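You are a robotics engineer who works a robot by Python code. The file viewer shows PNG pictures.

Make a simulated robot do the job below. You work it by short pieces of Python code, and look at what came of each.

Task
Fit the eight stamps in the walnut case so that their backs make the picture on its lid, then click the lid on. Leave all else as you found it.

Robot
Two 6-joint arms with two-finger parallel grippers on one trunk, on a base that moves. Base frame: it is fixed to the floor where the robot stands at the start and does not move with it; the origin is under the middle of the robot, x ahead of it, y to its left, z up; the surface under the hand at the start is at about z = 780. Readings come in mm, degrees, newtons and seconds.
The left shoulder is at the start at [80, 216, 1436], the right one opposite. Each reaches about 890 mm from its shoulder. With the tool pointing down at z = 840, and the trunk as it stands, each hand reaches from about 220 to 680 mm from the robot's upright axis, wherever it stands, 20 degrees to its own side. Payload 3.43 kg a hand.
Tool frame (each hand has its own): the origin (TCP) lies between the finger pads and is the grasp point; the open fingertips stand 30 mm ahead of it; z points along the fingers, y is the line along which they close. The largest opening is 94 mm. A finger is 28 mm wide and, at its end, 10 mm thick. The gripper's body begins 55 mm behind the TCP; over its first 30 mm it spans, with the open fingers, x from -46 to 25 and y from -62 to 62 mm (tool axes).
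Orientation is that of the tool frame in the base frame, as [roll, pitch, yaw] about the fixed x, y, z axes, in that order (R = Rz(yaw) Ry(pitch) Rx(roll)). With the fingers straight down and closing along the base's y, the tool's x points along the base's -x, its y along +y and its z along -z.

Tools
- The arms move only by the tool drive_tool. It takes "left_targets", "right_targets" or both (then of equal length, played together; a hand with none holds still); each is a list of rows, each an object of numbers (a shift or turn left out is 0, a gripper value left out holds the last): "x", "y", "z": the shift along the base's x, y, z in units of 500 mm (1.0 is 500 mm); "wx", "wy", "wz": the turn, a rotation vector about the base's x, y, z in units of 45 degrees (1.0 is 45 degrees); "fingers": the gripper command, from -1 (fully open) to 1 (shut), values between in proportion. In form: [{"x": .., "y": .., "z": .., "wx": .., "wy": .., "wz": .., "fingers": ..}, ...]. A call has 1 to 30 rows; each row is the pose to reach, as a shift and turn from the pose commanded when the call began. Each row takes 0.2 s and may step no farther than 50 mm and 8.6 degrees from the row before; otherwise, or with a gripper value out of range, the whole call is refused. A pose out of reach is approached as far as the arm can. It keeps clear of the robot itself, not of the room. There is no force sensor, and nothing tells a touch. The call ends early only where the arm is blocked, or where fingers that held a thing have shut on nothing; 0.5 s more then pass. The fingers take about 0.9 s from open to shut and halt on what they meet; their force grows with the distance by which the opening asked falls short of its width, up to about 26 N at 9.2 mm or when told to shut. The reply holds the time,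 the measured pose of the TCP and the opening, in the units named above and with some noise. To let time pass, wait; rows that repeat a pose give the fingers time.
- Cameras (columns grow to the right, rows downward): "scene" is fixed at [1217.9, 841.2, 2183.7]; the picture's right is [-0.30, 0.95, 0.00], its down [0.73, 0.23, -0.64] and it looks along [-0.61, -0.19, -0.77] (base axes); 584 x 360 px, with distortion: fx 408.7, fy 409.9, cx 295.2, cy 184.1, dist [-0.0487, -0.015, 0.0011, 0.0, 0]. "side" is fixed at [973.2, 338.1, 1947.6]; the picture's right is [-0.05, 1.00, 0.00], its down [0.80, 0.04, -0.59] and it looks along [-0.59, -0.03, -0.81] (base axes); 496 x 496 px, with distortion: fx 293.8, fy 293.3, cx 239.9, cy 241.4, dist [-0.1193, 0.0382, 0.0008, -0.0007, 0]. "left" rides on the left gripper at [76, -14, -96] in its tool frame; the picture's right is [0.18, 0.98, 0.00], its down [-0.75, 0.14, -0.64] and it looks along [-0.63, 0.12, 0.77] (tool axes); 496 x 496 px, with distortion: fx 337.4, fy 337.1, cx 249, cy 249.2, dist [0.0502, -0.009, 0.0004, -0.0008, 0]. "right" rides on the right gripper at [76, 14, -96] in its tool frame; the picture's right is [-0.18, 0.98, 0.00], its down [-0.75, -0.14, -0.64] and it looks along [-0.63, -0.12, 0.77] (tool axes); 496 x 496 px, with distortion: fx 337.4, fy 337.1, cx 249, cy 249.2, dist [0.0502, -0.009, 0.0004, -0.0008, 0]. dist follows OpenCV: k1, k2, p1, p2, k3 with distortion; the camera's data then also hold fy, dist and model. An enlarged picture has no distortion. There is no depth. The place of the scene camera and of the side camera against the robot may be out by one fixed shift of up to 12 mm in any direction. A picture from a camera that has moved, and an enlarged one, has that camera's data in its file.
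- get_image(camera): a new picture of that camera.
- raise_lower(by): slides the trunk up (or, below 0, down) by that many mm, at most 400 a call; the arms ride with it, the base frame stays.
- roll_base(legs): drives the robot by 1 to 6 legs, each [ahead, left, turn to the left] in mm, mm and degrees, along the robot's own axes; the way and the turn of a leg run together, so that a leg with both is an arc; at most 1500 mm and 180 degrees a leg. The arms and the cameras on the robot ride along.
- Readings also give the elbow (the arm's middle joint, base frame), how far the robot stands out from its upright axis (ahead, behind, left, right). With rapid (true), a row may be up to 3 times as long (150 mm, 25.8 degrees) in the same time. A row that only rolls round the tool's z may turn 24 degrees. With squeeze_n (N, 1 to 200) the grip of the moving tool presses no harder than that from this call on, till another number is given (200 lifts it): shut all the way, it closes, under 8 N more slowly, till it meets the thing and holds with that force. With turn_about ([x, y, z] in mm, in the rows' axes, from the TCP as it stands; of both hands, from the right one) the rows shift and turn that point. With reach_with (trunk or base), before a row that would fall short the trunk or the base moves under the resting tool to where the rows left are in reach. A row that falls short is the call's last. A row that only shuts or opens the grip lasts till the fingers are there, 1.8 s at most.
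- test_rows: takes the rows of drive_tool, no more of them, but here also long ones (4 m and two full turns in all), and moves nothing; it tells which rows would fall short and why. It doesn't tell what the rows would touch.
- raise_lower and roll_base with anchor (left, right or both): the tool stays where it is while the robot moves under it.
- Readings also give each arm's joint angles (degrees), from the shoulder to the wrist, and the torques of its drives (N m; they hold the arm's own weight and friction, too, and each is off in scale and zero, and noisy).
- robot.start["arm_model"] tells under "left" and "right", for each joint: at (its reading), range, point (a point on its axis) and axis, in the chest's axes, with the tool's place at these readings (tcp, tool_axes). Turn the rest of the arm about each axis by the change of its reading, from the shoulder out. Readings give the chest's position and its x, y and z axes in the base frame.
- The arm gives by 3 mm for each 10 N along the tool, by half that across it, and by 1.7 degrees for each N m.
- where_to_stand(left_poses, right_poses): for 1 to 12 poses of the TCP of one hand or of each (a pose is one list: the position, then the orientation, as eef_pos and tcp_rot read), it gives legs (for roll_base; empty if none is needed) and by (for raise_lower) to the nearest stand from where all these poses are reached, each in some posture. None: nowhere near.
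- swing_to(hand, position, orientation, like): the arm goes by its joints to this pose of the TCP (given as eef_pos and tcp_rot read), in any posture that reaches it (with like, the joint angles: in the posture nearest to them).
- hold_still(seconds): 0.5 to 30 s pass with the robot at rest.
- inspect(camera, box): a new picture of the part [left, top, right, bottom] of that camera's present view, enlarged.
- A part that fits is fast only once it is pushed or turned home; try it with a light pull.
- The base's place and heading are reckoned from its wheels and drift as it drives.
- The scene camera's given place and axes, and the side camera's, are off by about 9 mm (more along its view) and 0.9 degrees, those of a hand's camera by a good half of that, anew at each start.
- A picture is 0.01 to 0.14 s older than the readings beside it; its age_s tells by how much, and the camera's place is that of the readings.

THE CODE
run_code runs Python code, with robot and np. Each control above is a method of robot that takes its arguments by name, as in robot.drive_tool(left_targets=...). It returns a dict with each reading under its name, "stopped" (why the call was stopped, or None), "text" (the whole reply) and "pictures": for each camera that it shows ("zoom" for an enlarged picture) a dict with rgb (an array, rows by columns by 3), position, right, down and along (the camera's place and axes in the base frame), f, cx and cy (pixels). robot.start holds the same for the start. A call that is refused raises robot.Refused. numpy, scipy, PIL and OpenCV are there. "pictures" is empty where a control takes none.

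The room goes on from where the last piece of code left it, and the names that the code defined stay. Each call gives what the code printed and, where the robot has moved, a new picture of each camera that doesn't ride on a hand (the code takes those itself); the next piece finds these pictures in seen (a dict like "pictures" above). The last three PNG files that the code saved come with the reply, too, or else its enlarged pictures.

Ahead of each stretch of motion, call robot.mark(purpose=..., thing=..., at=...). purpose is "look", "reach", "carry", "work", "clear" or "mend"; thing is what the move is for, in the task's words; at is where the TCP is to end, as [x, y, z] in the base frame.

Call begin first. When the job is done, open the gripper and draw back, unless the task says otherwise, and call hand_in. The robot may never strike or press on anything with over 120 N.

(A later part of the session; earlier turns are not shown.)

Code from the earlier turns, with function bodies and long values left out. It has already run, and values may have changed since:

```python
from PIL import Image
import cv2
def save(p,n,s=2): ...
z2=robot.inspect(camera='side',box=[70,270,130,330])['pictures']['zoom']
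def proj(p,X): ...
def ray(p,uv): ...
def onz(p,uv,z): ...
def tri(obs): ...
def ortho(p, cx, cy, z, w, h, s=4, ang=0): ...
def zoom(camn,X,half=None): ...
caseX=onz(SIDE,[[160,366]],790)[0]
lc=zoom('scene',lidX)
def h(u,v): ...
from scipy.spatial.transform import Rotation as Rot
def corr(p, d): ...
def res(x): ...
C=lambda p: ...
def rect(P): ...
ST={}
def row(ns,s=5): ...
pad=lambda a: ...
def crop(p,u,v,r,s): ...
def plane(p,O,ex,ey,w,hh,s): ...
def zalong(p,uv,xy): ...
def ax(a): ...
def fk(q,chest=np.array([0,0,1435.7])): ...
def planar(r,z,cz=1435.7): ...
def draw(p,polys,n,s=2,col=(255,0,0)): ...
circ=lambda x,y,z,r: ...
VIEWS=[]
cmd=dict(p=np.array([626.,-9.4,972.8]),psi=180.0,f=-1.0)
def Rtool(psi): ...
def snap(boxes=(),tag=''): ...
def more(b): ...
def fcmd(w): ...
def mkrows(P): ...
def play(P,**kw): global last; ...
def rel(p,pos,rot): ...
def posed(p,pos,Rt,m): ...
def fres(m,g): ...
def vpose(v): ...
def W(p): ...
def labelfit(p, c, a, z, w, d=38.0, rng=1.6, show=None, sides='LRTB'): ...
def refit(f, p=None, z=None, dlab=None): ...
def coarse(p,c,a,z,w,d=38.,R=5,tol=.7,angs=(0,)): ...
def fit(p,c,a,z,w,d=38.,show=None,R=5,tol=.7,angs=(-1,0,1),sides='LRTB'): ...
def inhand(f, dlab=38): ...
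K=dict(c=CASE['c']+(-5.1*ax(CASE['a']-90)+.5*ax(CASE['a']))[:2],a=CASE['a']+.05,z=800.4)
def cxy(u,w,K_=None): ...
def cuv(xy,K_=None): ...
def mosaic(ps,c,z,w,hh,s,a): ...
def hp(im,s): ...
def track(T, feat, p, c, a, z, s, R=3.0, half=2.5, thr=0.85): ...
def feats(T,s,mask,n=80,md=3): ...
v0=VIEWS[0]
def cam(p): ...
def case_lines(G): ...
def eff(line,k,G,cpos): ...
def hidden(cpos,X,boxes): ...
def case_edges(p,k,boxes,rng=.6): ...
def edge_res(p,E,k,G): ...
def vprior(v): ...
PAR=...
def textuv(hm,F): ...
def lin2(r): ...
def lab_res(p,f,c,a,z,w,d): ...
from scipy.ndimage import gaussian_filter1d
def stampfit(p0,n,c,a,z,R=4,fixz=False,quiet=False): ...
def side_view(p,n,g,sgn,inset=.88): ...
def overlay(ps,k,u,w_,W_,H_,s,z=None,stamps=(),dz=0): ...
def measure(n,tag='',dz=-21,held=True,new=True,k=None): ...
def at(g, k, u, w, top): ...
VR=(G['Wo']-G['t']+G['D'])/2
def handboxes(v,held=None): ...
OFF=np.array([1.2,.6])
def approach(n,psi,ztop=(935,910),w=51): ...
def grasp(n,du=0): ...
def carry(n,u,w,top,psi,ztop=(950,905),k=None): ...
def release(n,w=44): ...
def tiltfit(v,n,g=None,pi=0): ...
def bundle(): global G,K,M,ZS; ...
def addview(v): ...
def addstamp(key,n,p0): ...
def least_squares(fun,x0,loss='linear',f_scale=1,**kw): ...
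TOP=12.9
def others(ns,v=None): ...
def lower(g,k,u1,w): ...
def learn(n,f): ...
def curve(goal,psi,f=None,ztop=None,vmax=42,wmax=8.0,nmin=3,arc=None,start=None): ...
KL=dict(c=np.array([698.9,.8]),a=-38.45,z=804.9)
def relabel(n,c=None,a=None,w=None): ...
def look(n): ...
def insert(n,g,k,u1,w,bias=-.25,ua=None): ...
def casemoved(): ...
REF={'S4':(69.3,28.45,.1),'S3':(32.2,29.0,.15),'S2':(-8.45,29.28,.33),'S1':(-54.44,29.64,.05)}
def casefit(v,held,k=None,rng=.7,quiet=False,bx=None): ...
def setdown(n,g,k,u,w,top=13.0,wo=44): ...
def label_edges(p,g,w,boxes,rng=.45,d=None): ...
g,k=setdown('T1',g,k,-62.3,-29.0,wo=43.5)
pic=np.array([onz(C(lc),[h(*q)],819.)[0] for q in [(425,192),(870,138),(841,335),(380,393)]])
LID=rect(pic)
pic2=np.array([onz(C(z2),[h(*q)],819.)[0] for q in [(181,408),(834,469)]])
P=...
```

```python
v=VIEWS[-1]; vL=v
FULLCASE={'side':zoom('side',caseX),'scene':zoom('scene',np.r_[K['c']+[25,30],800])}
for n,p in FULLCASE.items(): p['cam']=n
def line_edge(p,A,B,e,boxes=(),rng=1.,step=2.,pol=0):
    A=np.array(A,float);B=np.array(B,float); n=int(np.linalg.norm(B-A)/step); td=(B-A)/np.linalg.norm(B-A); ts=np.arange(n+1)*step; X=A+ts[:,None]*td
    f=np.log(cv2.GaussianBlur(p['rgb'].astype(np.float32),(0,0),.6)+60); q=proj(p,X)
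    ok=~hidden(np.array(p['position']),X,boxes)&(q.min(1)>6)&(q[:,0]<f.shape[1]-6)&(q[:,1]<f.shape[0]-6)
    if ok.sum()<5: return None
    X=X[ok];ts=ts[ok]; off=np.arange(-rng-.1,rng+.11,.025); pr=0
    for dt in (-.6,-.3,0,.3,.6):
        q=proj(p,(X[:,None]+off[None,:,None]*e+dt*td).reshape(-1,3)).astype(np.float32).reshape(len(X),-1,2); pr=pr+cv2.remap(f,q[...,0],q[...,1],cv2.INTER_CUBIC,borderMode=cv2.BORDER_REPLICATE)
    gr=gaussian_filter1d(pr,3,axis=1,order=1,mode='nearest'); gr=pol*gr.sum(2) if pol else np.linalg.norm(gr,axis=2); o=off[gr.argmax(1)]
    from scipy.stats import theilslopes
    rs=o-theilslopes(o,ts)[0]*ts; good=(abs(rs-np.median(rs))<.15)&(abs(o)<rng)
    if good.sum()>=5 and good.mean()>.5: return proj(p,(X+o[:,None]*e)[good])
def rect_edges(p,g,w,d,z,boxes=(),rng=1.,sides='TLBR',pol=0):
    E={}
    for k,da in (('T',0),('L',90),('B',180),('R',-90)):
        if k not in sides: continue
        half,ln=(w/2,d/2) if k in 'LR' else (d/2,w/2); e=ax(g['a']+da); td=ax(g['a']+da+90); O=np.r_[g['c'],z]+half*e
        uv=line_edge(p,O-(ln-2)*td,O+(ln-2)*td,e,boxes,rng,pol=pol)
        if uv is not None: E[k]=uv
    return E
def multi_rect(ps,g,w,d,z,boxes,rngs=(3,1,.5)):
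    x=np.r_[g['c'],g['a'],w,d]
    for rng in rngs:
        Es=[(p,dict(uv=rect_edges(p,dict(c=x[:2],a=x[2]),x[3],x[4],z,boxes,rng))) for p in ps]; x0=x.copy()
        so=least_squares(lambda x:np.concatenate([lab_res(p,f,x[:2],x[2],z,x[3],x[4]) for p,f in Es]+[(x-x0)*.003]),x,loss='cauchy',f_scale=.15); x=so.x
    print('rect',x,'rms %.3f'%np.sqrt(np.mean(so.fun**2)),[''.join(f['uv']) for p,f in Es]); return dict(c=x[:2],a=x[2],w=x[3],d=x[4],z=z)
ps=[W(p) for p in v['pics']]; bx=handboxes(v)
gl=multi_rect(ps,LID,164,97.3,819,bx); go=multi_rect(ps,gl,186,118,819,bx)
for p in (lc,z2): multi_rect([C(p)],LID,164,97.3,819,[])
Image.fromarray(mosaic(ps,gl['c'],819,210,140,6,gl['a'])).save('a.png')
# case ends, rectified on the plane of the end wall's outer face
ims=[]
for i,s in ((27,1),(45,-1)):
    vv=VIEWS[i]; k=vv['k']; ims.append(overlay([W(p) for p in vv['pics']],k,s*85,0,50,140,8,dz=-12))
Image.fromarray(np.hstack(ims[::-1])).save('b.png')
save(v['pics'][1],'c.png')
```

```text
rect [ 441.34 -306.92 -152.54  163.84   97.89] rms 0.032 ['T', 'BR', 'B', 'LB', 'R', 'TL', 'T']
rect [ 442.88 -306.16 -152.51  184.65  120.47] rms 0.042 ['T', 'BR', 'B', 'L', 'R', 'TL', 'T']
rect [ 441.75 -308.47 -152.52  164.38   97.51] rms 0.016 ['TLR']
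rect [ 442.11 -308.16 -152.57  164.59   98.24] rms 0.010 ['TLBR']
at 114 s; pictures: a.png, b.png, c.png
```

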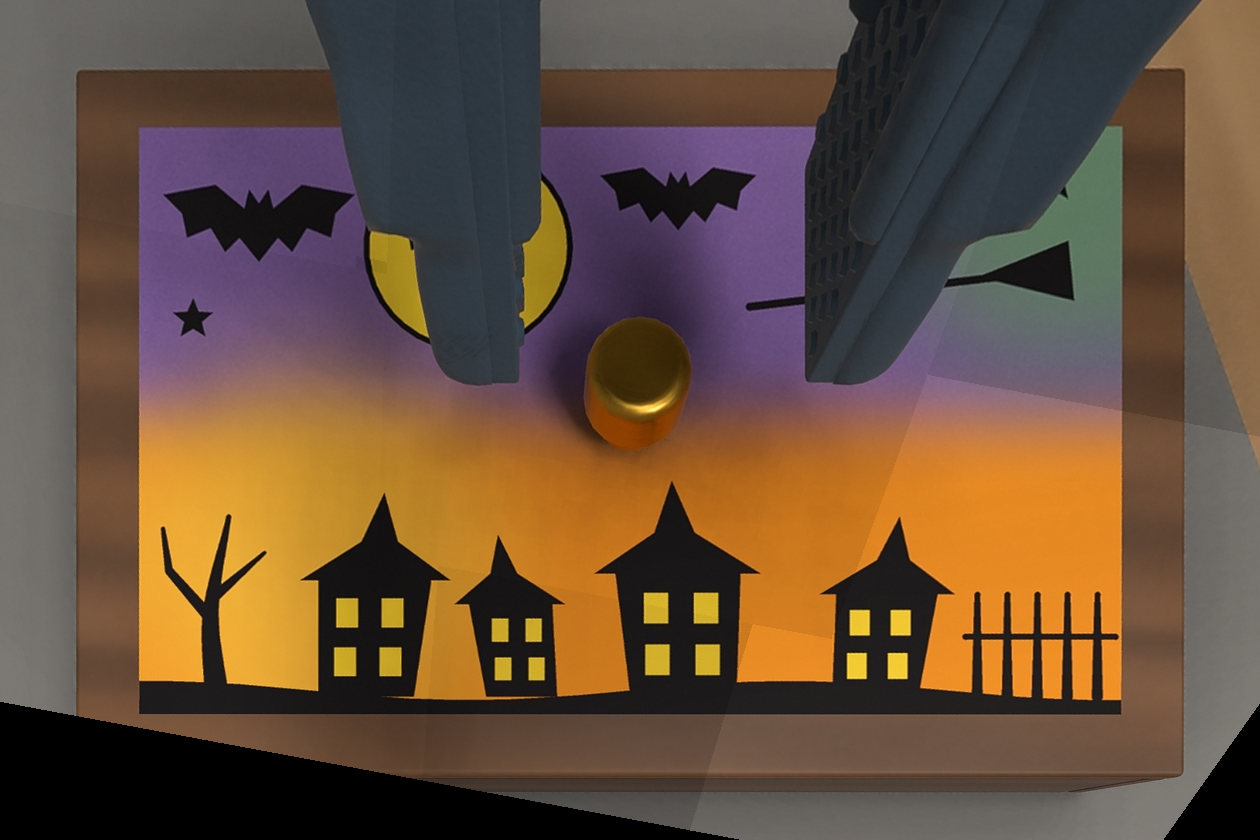

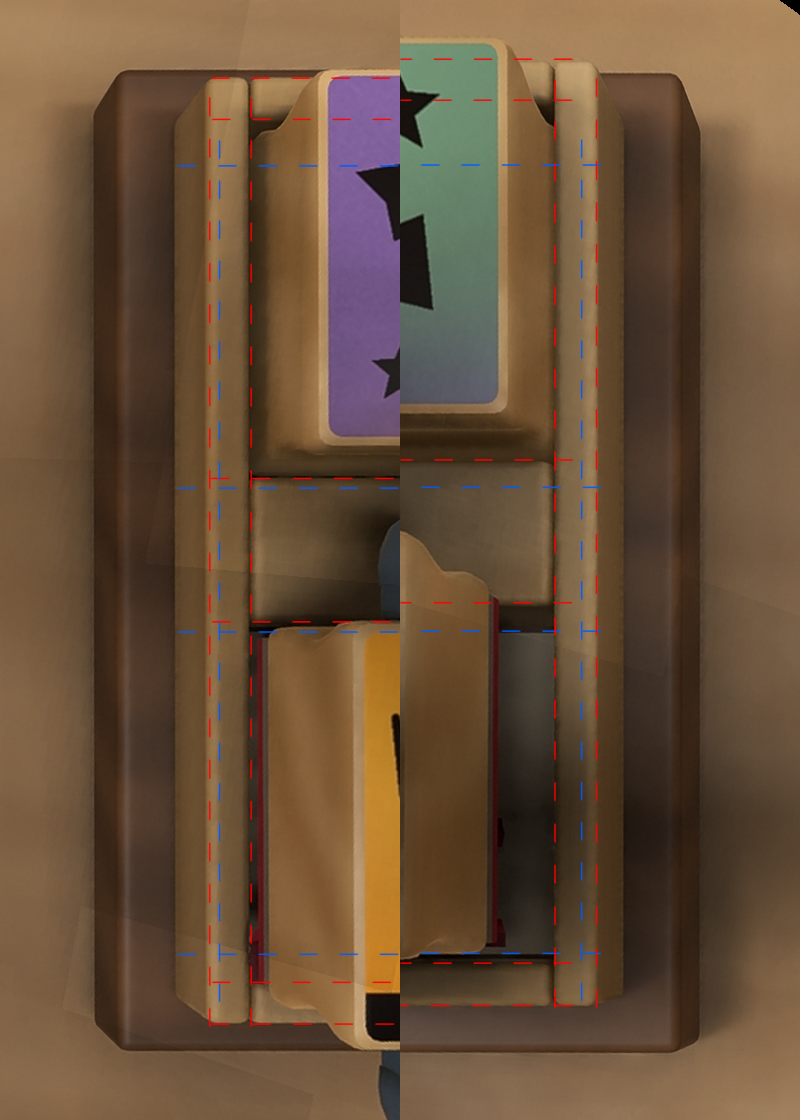

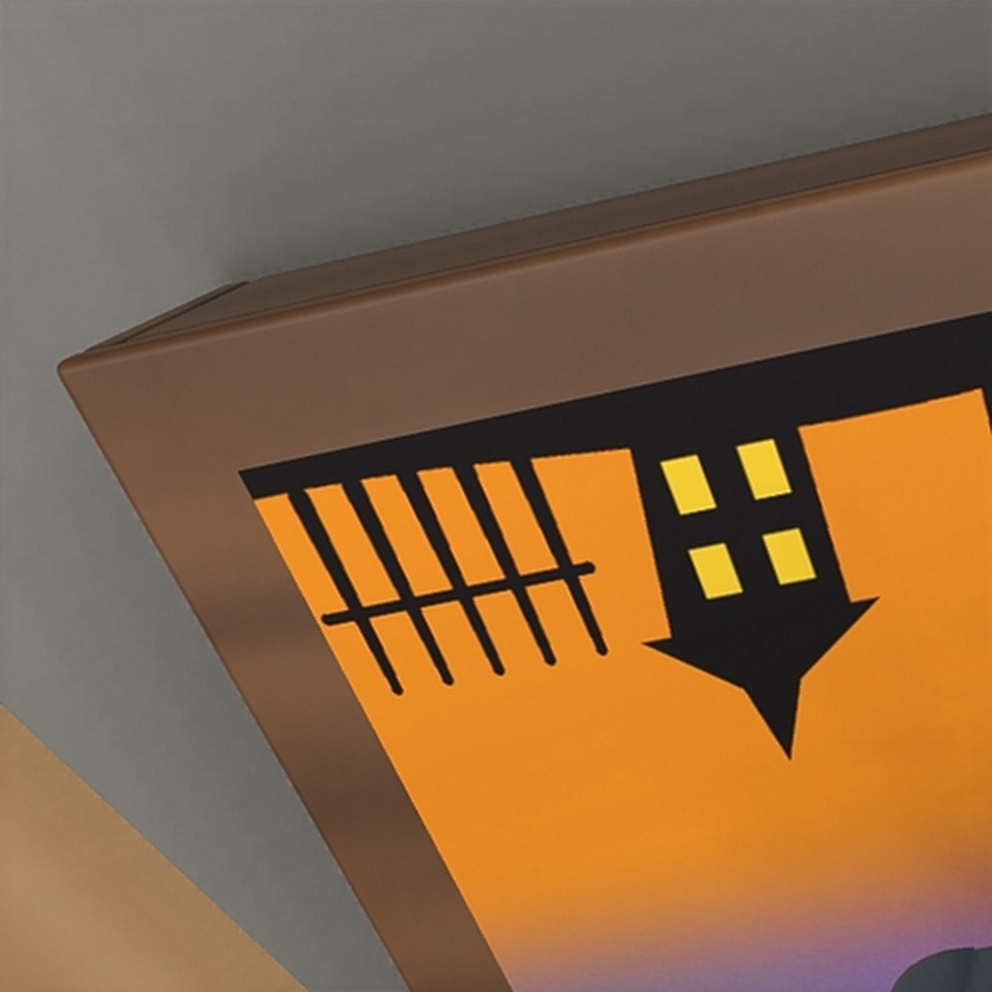

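```python
gl=multi_rect(ps,gl,163.6,97.8,819.2,bx,(1,.5)); PW,PD=gl['w'],gl['d']
TL_=mosaic(ps,gl['c'],819.2,190,124,8,gl['a']); TLf=ortho(W(v['full']),*gl['c'],819.2,190,124,8,gl['a'])
mk=np.zeros(TL_.shape[:2]); mk[8*16:8*108,8*16:8*174]=1; FL=feats(TLf,8,mk,150,3)
X=np.r_[gl['c'],819.2]+FL[:,:1]*ax(gl['a']-90)+FL[:,1:]*ax(gl['a'])
big=[(c,a,np.array(s)+3) for c,a,s in bx]+[(np.r_[gl['c'],828],0,(12,12,11))]
FL=FL[~hidden(ps[0]['position'],X,big)]; print(len(FL))
def lidfit(v,g,R=3):
    ob=[]
    for it in range(2):
        ob=[(p,)+track(TL_,FL,p,g['c'],g['a'],g['z'],8,R=R if it==0 else 2,thr=.88) for p in map(W,v['pics'])]; ob=[o for o in ob if len(o[1])]
        def rr(x):
            B=np.array([ax(g['a']-90),ax(g['a']),[0,0,1]]).T@Rot.from_rotvec(x[3:],degrees=True).as_matrix(); out=[]
            for p,i,uv in ob:
                c,r=ray(p,uv); o=(c-np.r_[g['c'],g['z']]-x[:3])@B; r=r@B; out+=list(((o-r*(o[2]/r[:,2])[:,None])[:,:2]-FL[i]).ravel())
            return np.array(out)
        so=least_squares(rr,np.zeros(6),loss='cauchy',f_scale=.08); x=so.x; g=dict(c=g['c']+x[:2],z=g['z']+x[2],a=g['a']+x[5],tilt=x[3:5])
    tp=v['fit'][0]; print('lid',g['c'],'a %.2f z %.2f'%(g['a'],g['z']),'tilt (top edge up, right down)',g['tilt'],'n',len(so.fun)//2,'med %.3f'%np.median(abs(so.fun)),'| to TCP',cuv(g['c'],dict(c=tp[:2],a=g['a'])),'dz %.2f'%(g['z']-tp[2]),'da %.2f'%((g['a']+360-v['cmd'][1])%360-180))
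    v['g']=g; return g
gl=lidfit(v,gl); tp=v['fit'][0]
goal=np.r_[cmd['p'][:2]+gl['c']-tp[:2],cmd['p'][2]+gl['z']+32.3-tp[2]]
P=list(curve(goal,cmd['psi']+.1,ztop=(cmd['p'][2]-3,goal[2]+16),vmax=16)); P.append(np.r_[P[-1][:4],1.])
play(P,squeeze_n=200)
LB=[(0,0,150,150),(130,0,300,170),(280,0,496,216),(0,120,190,310),(306,130,496,320),(160,150,330,320)]
v=snap(LB,'lid closed'); v['fit']=vprior(v); g=lidfit(v,gl); save(v['full'],'a.png')
```

```text
rect [ 441.43 -306.9  -152.54  163.63   97.76] rms 0.031 ['T', 'BR', 'B', 'LB', 'R', 'TL', 'T']
110
lid [ 441.43 -306.89] a -152.54 z 819.20 tilt (top edge up, right down) [0. 0.] n 139 med 0.003 | to TCP [-0.26 -0.15] dz -69.15 da 0.03
rows 6 stopped None cmd [ 440.94 -308.85  851.15] 27.53 err [1.26 0.25 0.35] [-179.8, -0.2, 27.4] w 14.7 
   q [53.4, -10.9, 0.0, 104.6, 0.2, -93.7, 99.3] tq [0.08, 8.01, 0.05, 8.16, -0.03, 0.07, -0.06] chest [189.9, 137.1, 1436.1]
lid [ 441.51 -308.06] a -152.49 z 817.72 tilt (top edge up, right down) [-0.1  -0.02] n 118 med 0.005 | to TCP [0.24 0.12] dz -32.97 da -0.02
at 116 s; pictures: scene, side, a.png
```

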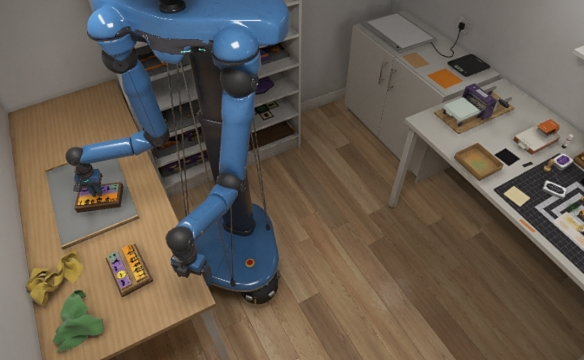

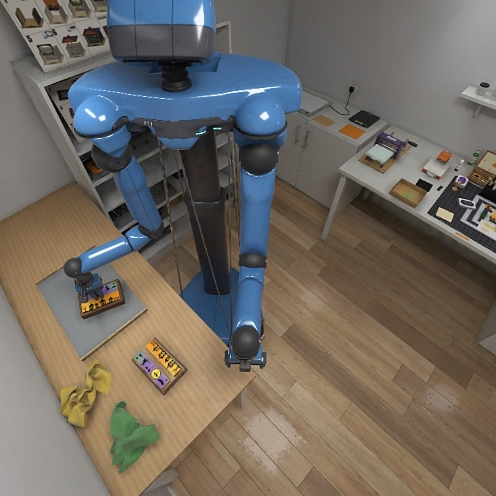

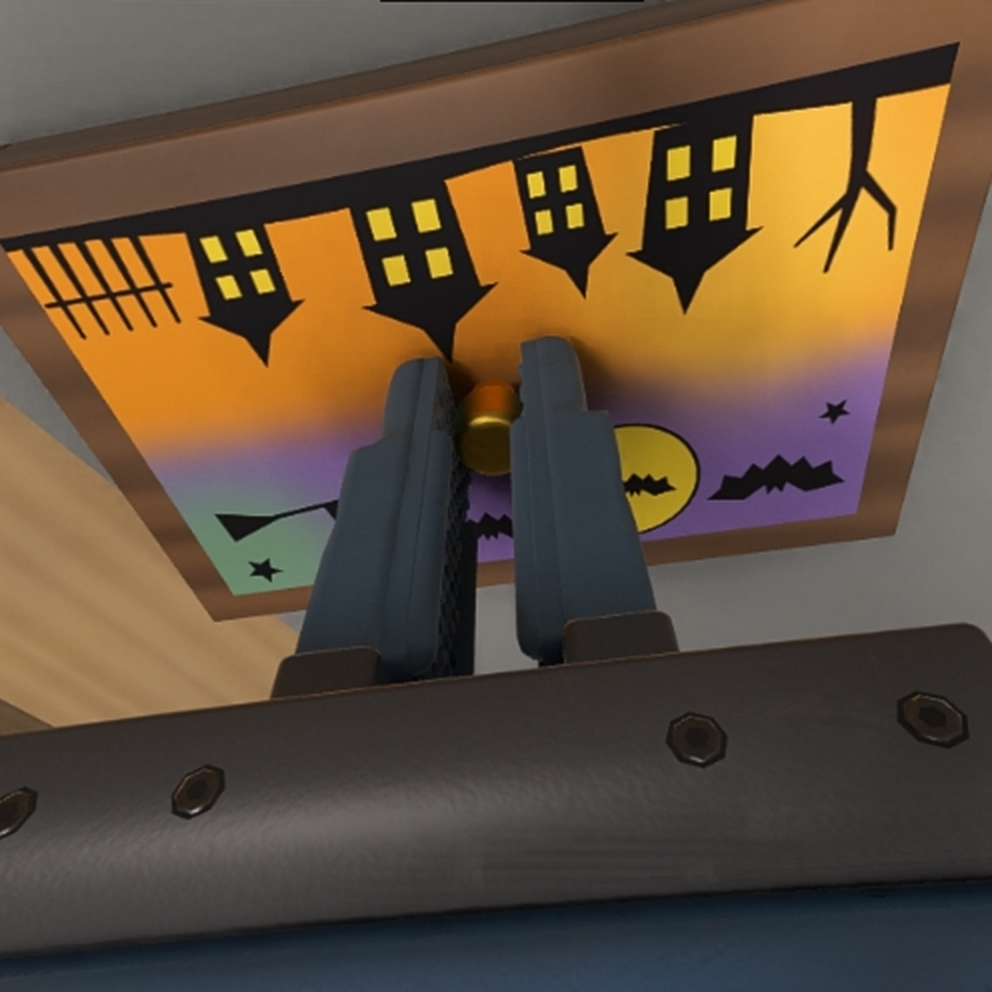

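```python
P=list(curve([699.2,.2,891],141.85,ztop=(935,925),vmax=30,wmax=6.5)); P.append(np.r_[699.2,.2,887,P[-1][3:]]); P=np.array(P); print(P[:,:4].round(0).tolist())
t=robot.test_rows(right_targets=mkrows(P))['text']; print(t)
if 'every row' in t:
    robot.mark(purpose='carry',thing='the lid',at=[699.2,.2,857.])
    play(P)
    v=snap(LB+[(0,20,90,110)],'lid over case'); v['fit']=vprior(v); tp=v['fit'][0]; g=lidfit(v,dict(c=tp[:2],a=-38.15,z=tp[2]-33)); save(v['full'],'a.png')
    def fixedpics():
        o={'side':zoom('side',np.r_[K['c'],825]),'scene':zoom('scene',np.r_[K['c']+[25,30],815])}
        for n,p in o.items(): p['cam']=n
        return o
    FP=fixedpics(); save(FP['side'],'b.png'); save(FP['scene'],'c.png')
```

```text
[[441.0, -309.0, 861.0, 28.0], [442.0, -308.0, 880.0, 28.0], [453.0, -299.0, 903.0, 32.0], [469.0, -285.0, 913.0, 39.0], [484.0, -271.0, 918.0, 45.0], [500.0, -257.0, 922.0, 51.0], [515.0, -242.0, 924.0, 57.0], [530.0, -227.0, 925.0, 63.0], [545.0, -211.0, 926.0, 70.0], [560.0, -195.0, 926.0, 76.0], [575.0, -178.0, 926.0, 82.0], [589.0, -161.0, 926.0, 88.0], [604.0, -144.0, 926.0, 94.0], [617.0, -126.0, 925.0, 101.0], [631.0, -108.0, 924.0, 107.0], [644.0, -90.0, 923.0, 113.0], [657.0, -71.0, 922.0, 119.0], [669.0, -52.0, 920.0, 126.0], [681.0, -32.0, 917.0, 132.0], [692.0, -12.0, 911.0, 138.0], [699.0, -1.0, 900.0, 142.0], [699.0, 0.0, 891.0, 142.0], [699.0, 0.0, 887.0, 142.0]]
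every row is in reach
rows 23 stopped None cmd [699.2   0.2 887. ] 141.85 err [ 2.  -0.3 -1.2] [-179.9, -0.1, 141.8] w 14.7 
   q [-10.5, 13.2, 0.0, 83.4, -0.1, -96.7, 48.7] tq [0.25, 19.15, 0.22, 8.33, -0.02, 0.16, -0.07] chest [189.9, 136.9, 1436.1]
lid [700.86   1.18] a -38.02 z 853.76 tilt (top edge up, right down) [0.04 0.14] n 120 med 0.007 | to TCP [0.16 0.2 ] dz -32.98 da 0.13
at 121 s; pictures: scene, side, a.png, b.png, c.png
```

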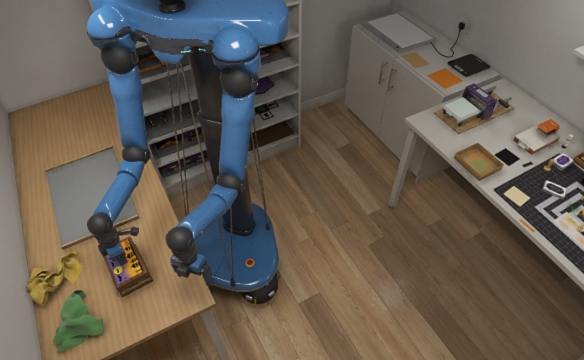

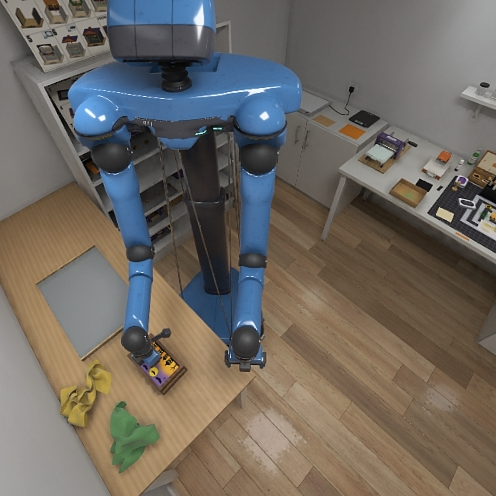

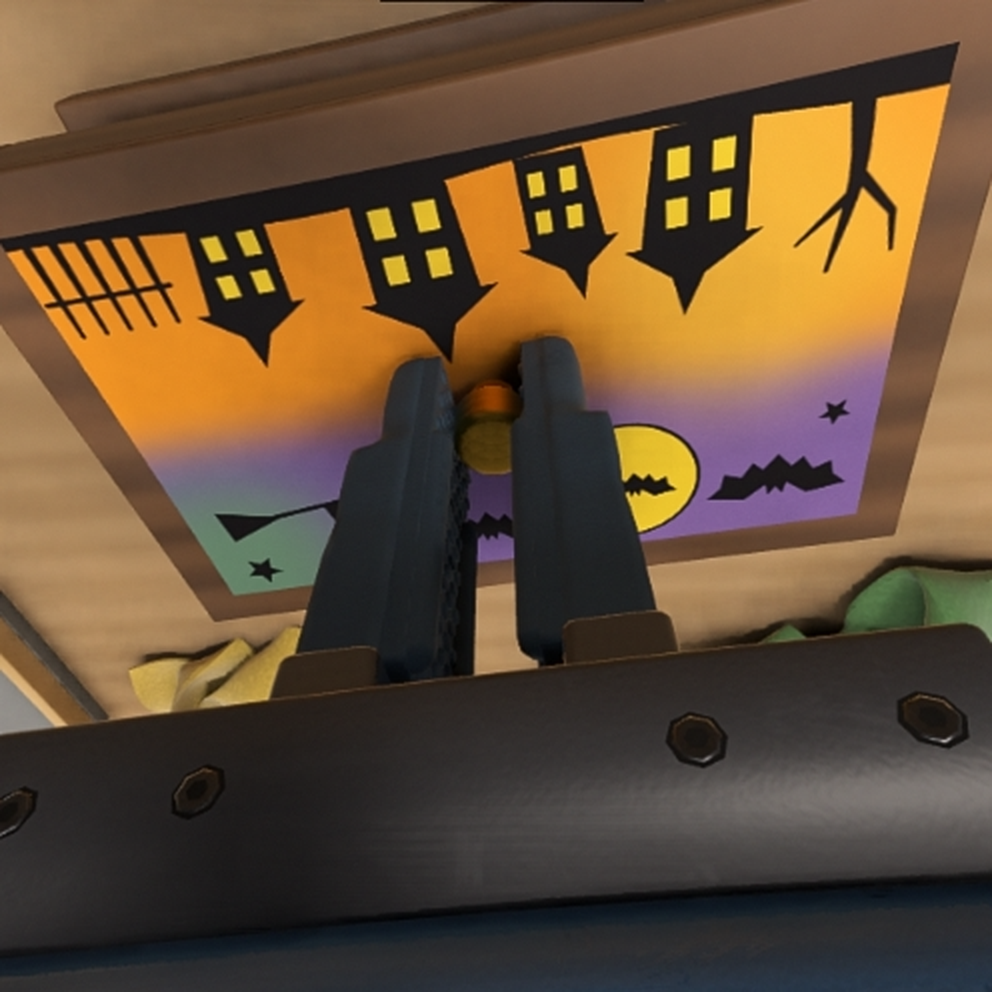

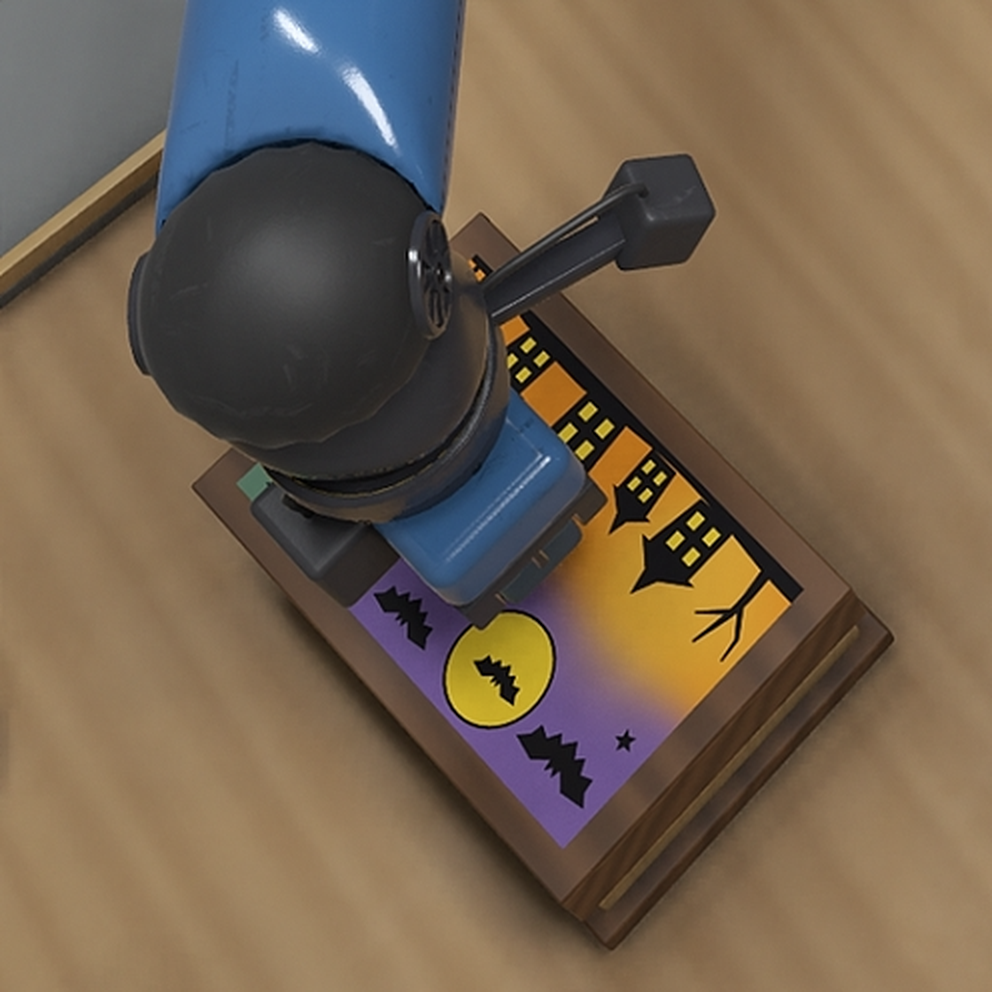

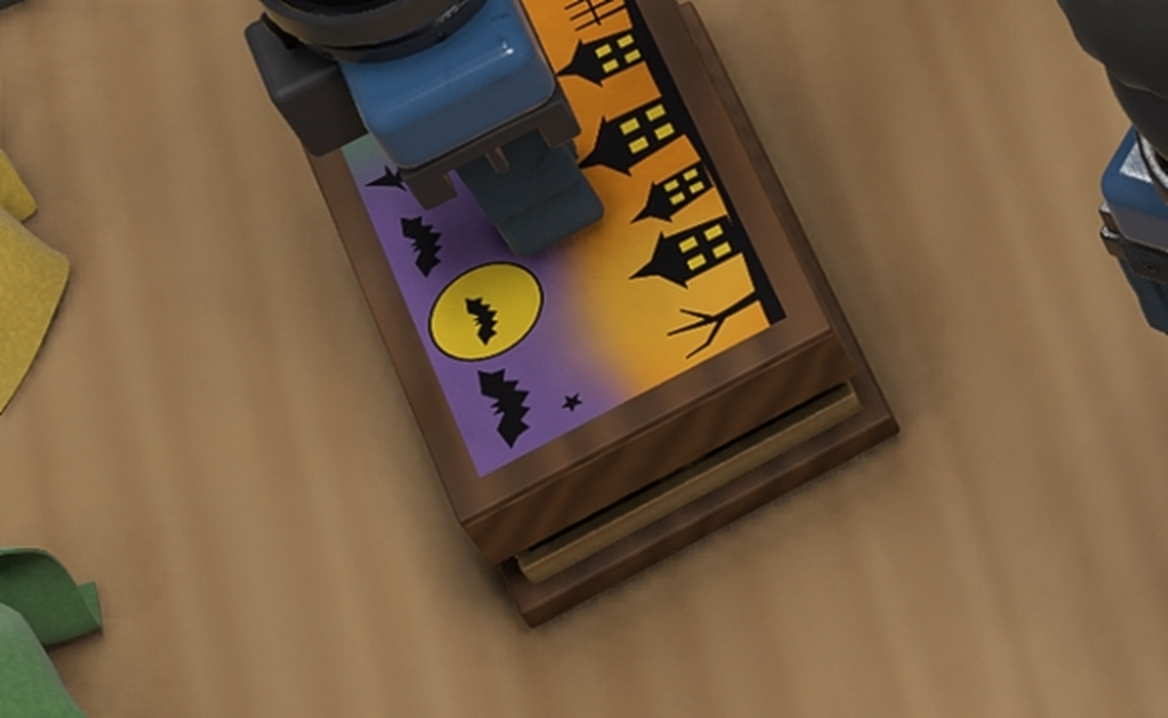

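```python
REF['T1']=(-63.03,-29.31,.21)
def rigid(X,F,k):
    x=least_squares(lambda x:(cuv(X,dict(c=x[:2],a=x[2]))-F).ravel(),np.r_[k['c'],k['a']],loss='cauchy',f_scale=.2); return dict(c=x.x[:2],a=x.x[2],z=K['z']),np.median(abs(x.fun))
KF={}
for cn,p in FULLCASE.items():
    X=[];F=[]
    for n,(u,w,da) in REF.items():
        i,uv=track(ST[n]['T'],ST[n]['F'],C(p),cxy(u,w),K['a']+da,K['z']+TOP,10,R=2,half=3.,thr=.75)
        if len(i): f=ST[n]['F'][i]; t=np.radians(da); F+=list(np.c_[u+f[:,0]-t*f[:,1],w+f[:,1]+t*f[:,0]]); X+=list(onz(C(p),uv,K['z']+TOP))
    KF[cn],e=rigid(np.array(X),np.array(F),K); print(cn,len(X),cuv(KF[cn]['c']),KF[cn]['a'],e)
def lidfixed(g):
    FP=fixedpics(); ob={}
    for cn,p in FP.items():
        i,uv=track(TL_,FL,C(p),g['c'],g['a'],g['z'],8,R=3,half=3.5,thr=.8); ob[cn]=(C(p),i,uv)
        k,e=rigid(onz(C(p),uv,g['z']),FL[i],g); print(cn,len(i),'lid in case',cuv(k['c'],KF[cn]),'da %.2f'%(k['a']-KF[cn]['a']),'e %.2f'%e)
    def rr(x): return np.concatenate([(cuv(onz(p,uv,K['z']+x[3]),dict(c=cxy(x[0],x[1],KF[cn]),a=KF[cn]['a']+x[2]))-FL[i]*(1+x[4]/100)).ravel() for cn,(p,i,uv) in ob.items()])
    x=least_squares(rr,[0,0,0,g['z']-K['z'],0],loss='cauchy',f_scale=.2).x; print('both: u,v,da,top over rim,scale%',x,'(hand says %.2f)'%(g['z']-K['z'])); return x,FP
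x,FP=lidfixed(g)
def baseview(v,g,top,n='a.png'):
    ps=[W(p) for p in v['pics']]; z=g['z']-top-12
    im=mosaic(ps,cxy(40,-60,g),z,130,24,12,g['a']).copy()
    for a in range(0,1560,40): cv2.line(im,(a,int(144+1.3*12)),(a+15,int(144+1.3*12)),(255,0,0),1)
    for b in range(0,288,40): cv2.line(im,(780+55*12,b),(780+55*12,b+15),(255,0,0),1)
    return im
im=baseview(v,g,x[3]); k=dict(c=PAR['k'][:2],a=PAR['k'][2],z=PAR['k'][3])
Image.fromarray(np.vstack([im,baseview(v0,k,0),baseview(VIEWS[27],VIEWS[27]['k'],0)])).save('a.png')
```

```text
side 135 [ 0.26 -0.01] -38.12599327353838 0.05387657919778199
scene 133 [0.66 0.21] -38.13595688384491 0.11485274414555846
side 86 lid in case [-0.91  0.5 ] da -0.02 e 0.12
scene 98 lid in case [-1.25  0.57] da -0.03 e 0.15
both: u,v,da,top over rim,scale% [-0.44  0.72 -0.   48.53  0.62] (hand says 49.50)
at 121 s; pictures: a.png
```

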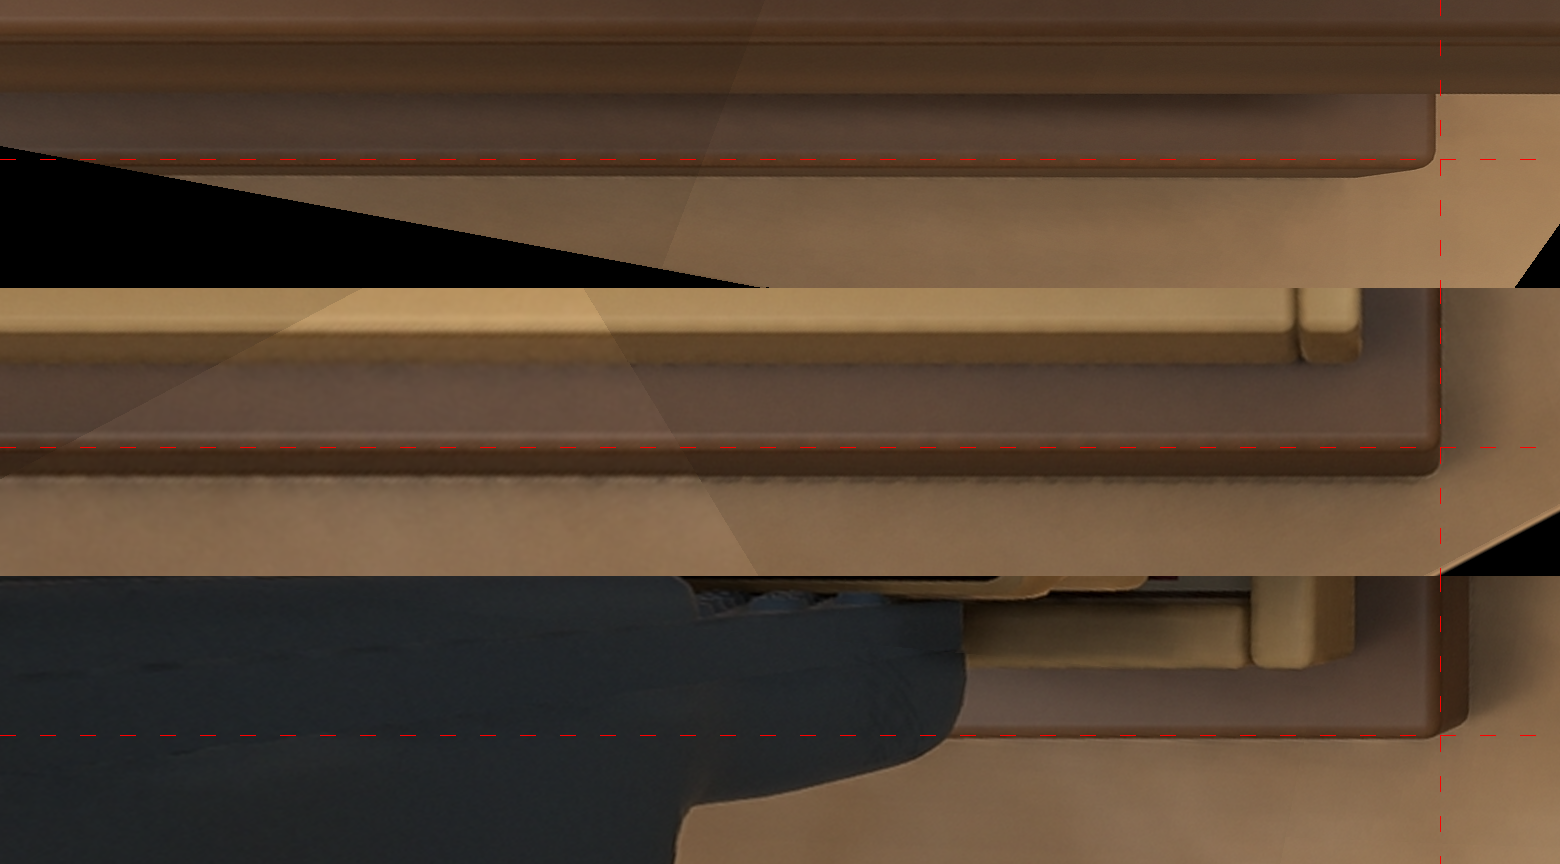

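```python
def lidrow(du,dv,dz,da=0): return np.r_[cmd['p'][:2]+(du*ax(K['a']-90)+dv*ax(K['a']))[:2],cmd['p'][2]+dz,cmd['psi']+da,cmd['f']]
def lidcheck(tag,dz=-33):
    v=snap(LB+[(0,20,90,110)],tag); v['fit']=vprior(v); tp=v['fit'][0]; g=lidfit(v,dict(c=tp[:2],a=-38.15,z=tp[2]+dz)); x,FP=lidfixed(g); v['FP']=FP
    Image.fromarray(baseview(v,g,x[3])).save('a.png'); save(FP['scene'],'c.png'); return g,x
play([lidrow(.3,-.55,-6),lidrow(.3,-.55,-11),lidrow(.3,-.55,-14.3)])
g,x=lidcheck('lid near rim')
```

```text
rows 3 stopped None cmd [698.58   0.3  872.7 ] 141.85 err [2.42 1.6  0.  ] [-179.8, -0.1, 141.8] w 14.7 
   q [-10.6, 13.1, 0.0, 81.0, -0.1, -94.3, 48.8] tq [0.21, 19.77, 0.17, 8.37, 0.0, 0.13, -0.06] chest [190.1, 137.2, 1436.1]
lid [701.1    2.24] a -38.06 z 840.15 tilt (top edge up, right down) [ 0.07 -0.01] n 120 med 0.006 | to TCP [0.25 0.22] dz -32.98 da 0.09
side 86 lid in case [-1.11 -0.52] da -0.06 e 0.11
scene 105 lid in case [-1.65 -0.5 ] da -0.07 e 0.16
both: u,v,da,top over rim,scale% [-0.42 -0.31 -0.02 34.3   0.65] (hand says 35.89)
at 122 s; pictures: scene, side, a.png, c.png
```

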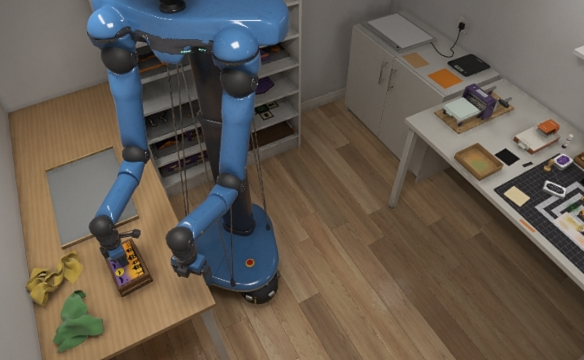

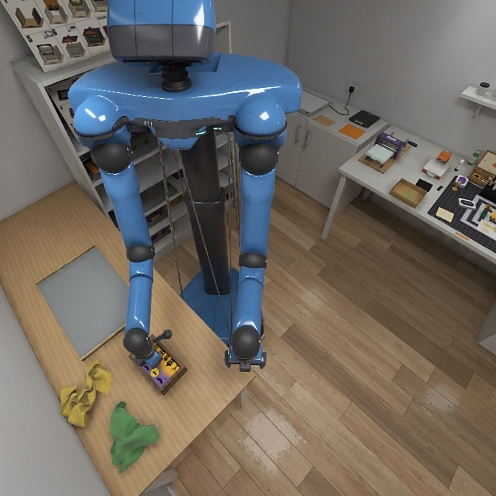

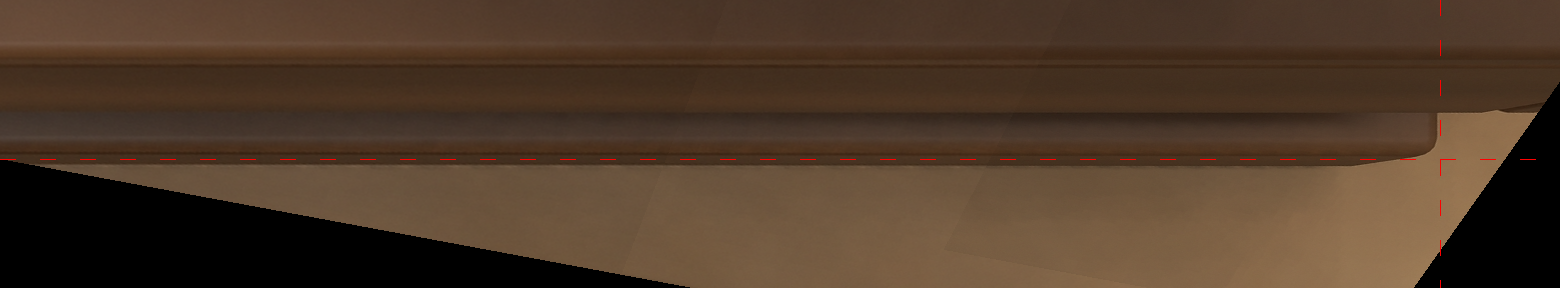

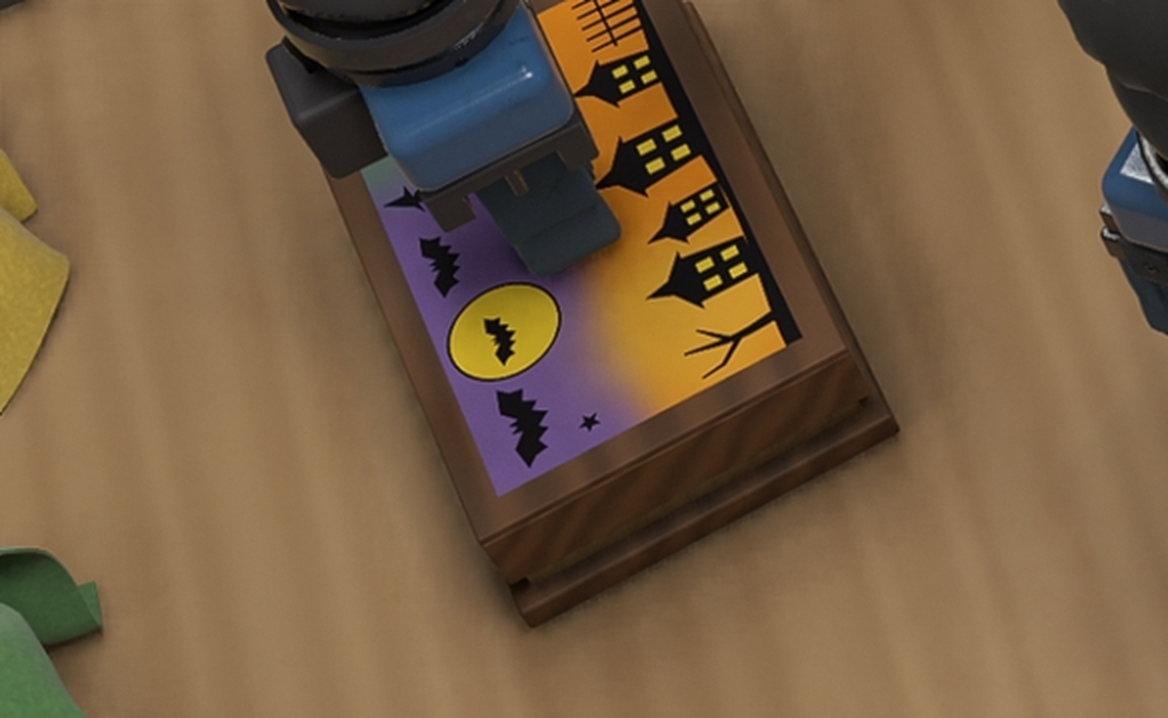

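```python
play([lidrow(.25,.3,-2),lidrow(.25,.3,-4.5),lidrow(.25,.3,-7),lidrow(.25,.3,-9)])
g,x=lidcheck('lid on rim')
```

```text
rows 4 stopped None cmd [698.66  -0.08 863.7 ] 141.85 err [2.64 0.08 0.8 ] [-179.8, -0.1, 141.8] w 14.7 
   q [-10.4, 13.2, 0.0, 79.4, -0.1, -92.8, 48.6] tq [0.24, 18.98, 0.38, 8.61, -0.08, 0.16, -0.08] chest [190.1, 137.1, 1436.1]
lid [700.43   0.67] a -38.06 z 831.06 tilt (top edge up, right down) [0.04 0.03] n 120 med 0.006 | to TCP [0.22 0.23] dz -32.98 da 0.09
side 87 lid in case [0.17 0.28] da -0.09 e 0.12
scene 107 lid in case [-0.05  0.37] da -0.10 e 0.16
both: u,v,da,top over rim,scale% [ 0.5   0.52 -0.04 26.12  0.63] (hand says 26.81)
at 123 s; pictures: scene, side, a.png, c.png
```

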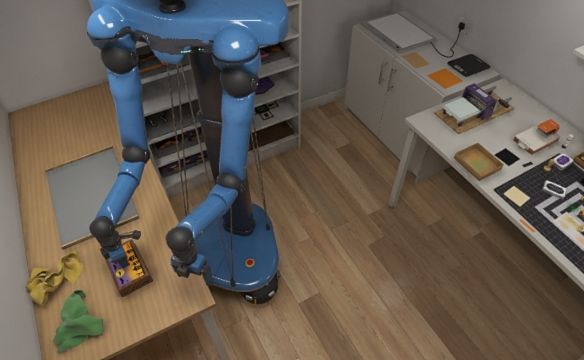

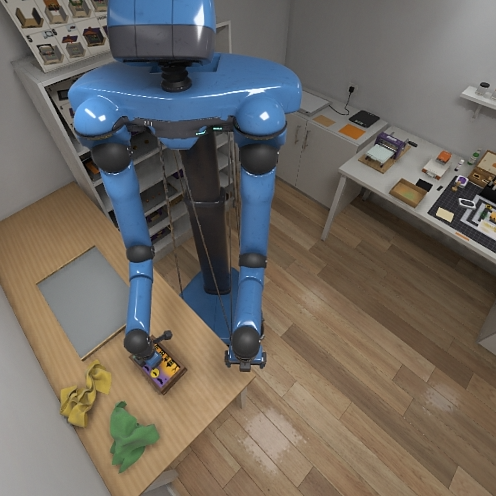

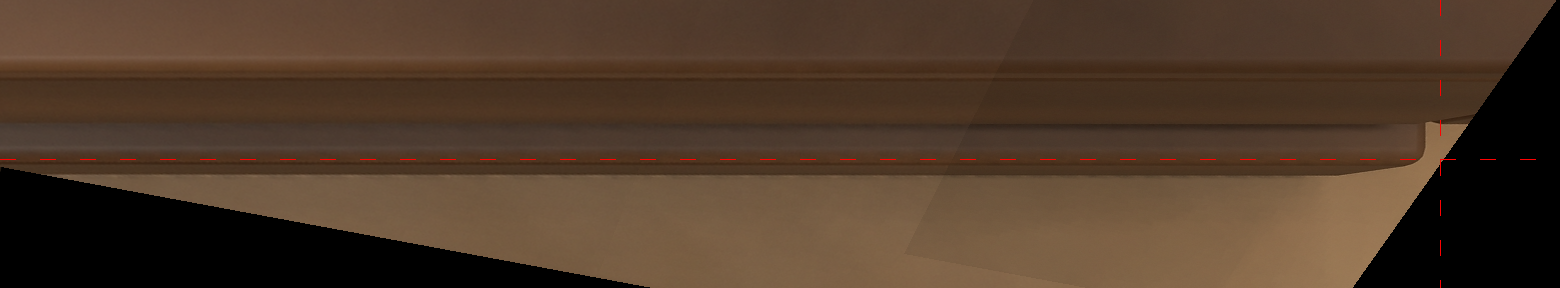

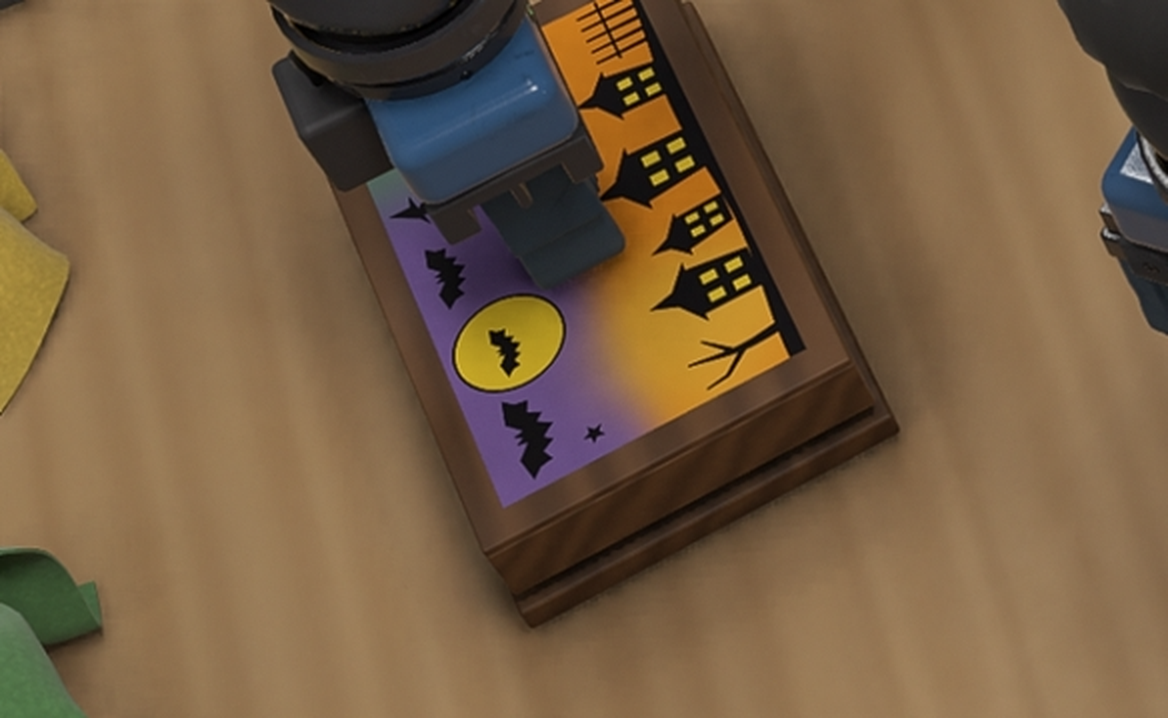

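```python
robot.mark(purpose='work',thing='the lid (press it home)',at=[float(cmd['p'][0]),float(cmd['p'][1]),855.])
play([lidrow(-.3,-.3,d) for d in (-2.5,-5,-7,-9,-10.5,-12)])
g,x=lidcheck('lid pressed')
```

```text
rows 6 stopped None cmd [698.61   0.34 851.7 ] 141.85 err [2.59 0.36 6.8 ] [-180.0, 0.1, 141.7] w 14.7 
   q [-10.5, 13.5, 0.0, 77.8, -0.1, -91.3, 48.7] tq [-0.01, 11.16, 0.23, 3.67, 0.1, 0.41, -0.05] chest [187.3, 136.7, 1436.3]
lid [700.68   0.37] a -38.12 z 825.93 tilt (top edge up, right down) [-0.04  0.08] n 120 med 0.006 | to TCP [0.16 0.27] dz -32.96 da 0.03
side 86 lid in case [-0.89  0.12] da -0.08 e 0.10
scene 109 lid in case [-1.25  0.16] da -0.07 e 0.16
both: u,v,da,top over rim,scale% [-0.4   0.35 -0.03 20.57  0.65] (hand says 21.67)
at 125 s; pictures: scene, side, a.png, c.png
```

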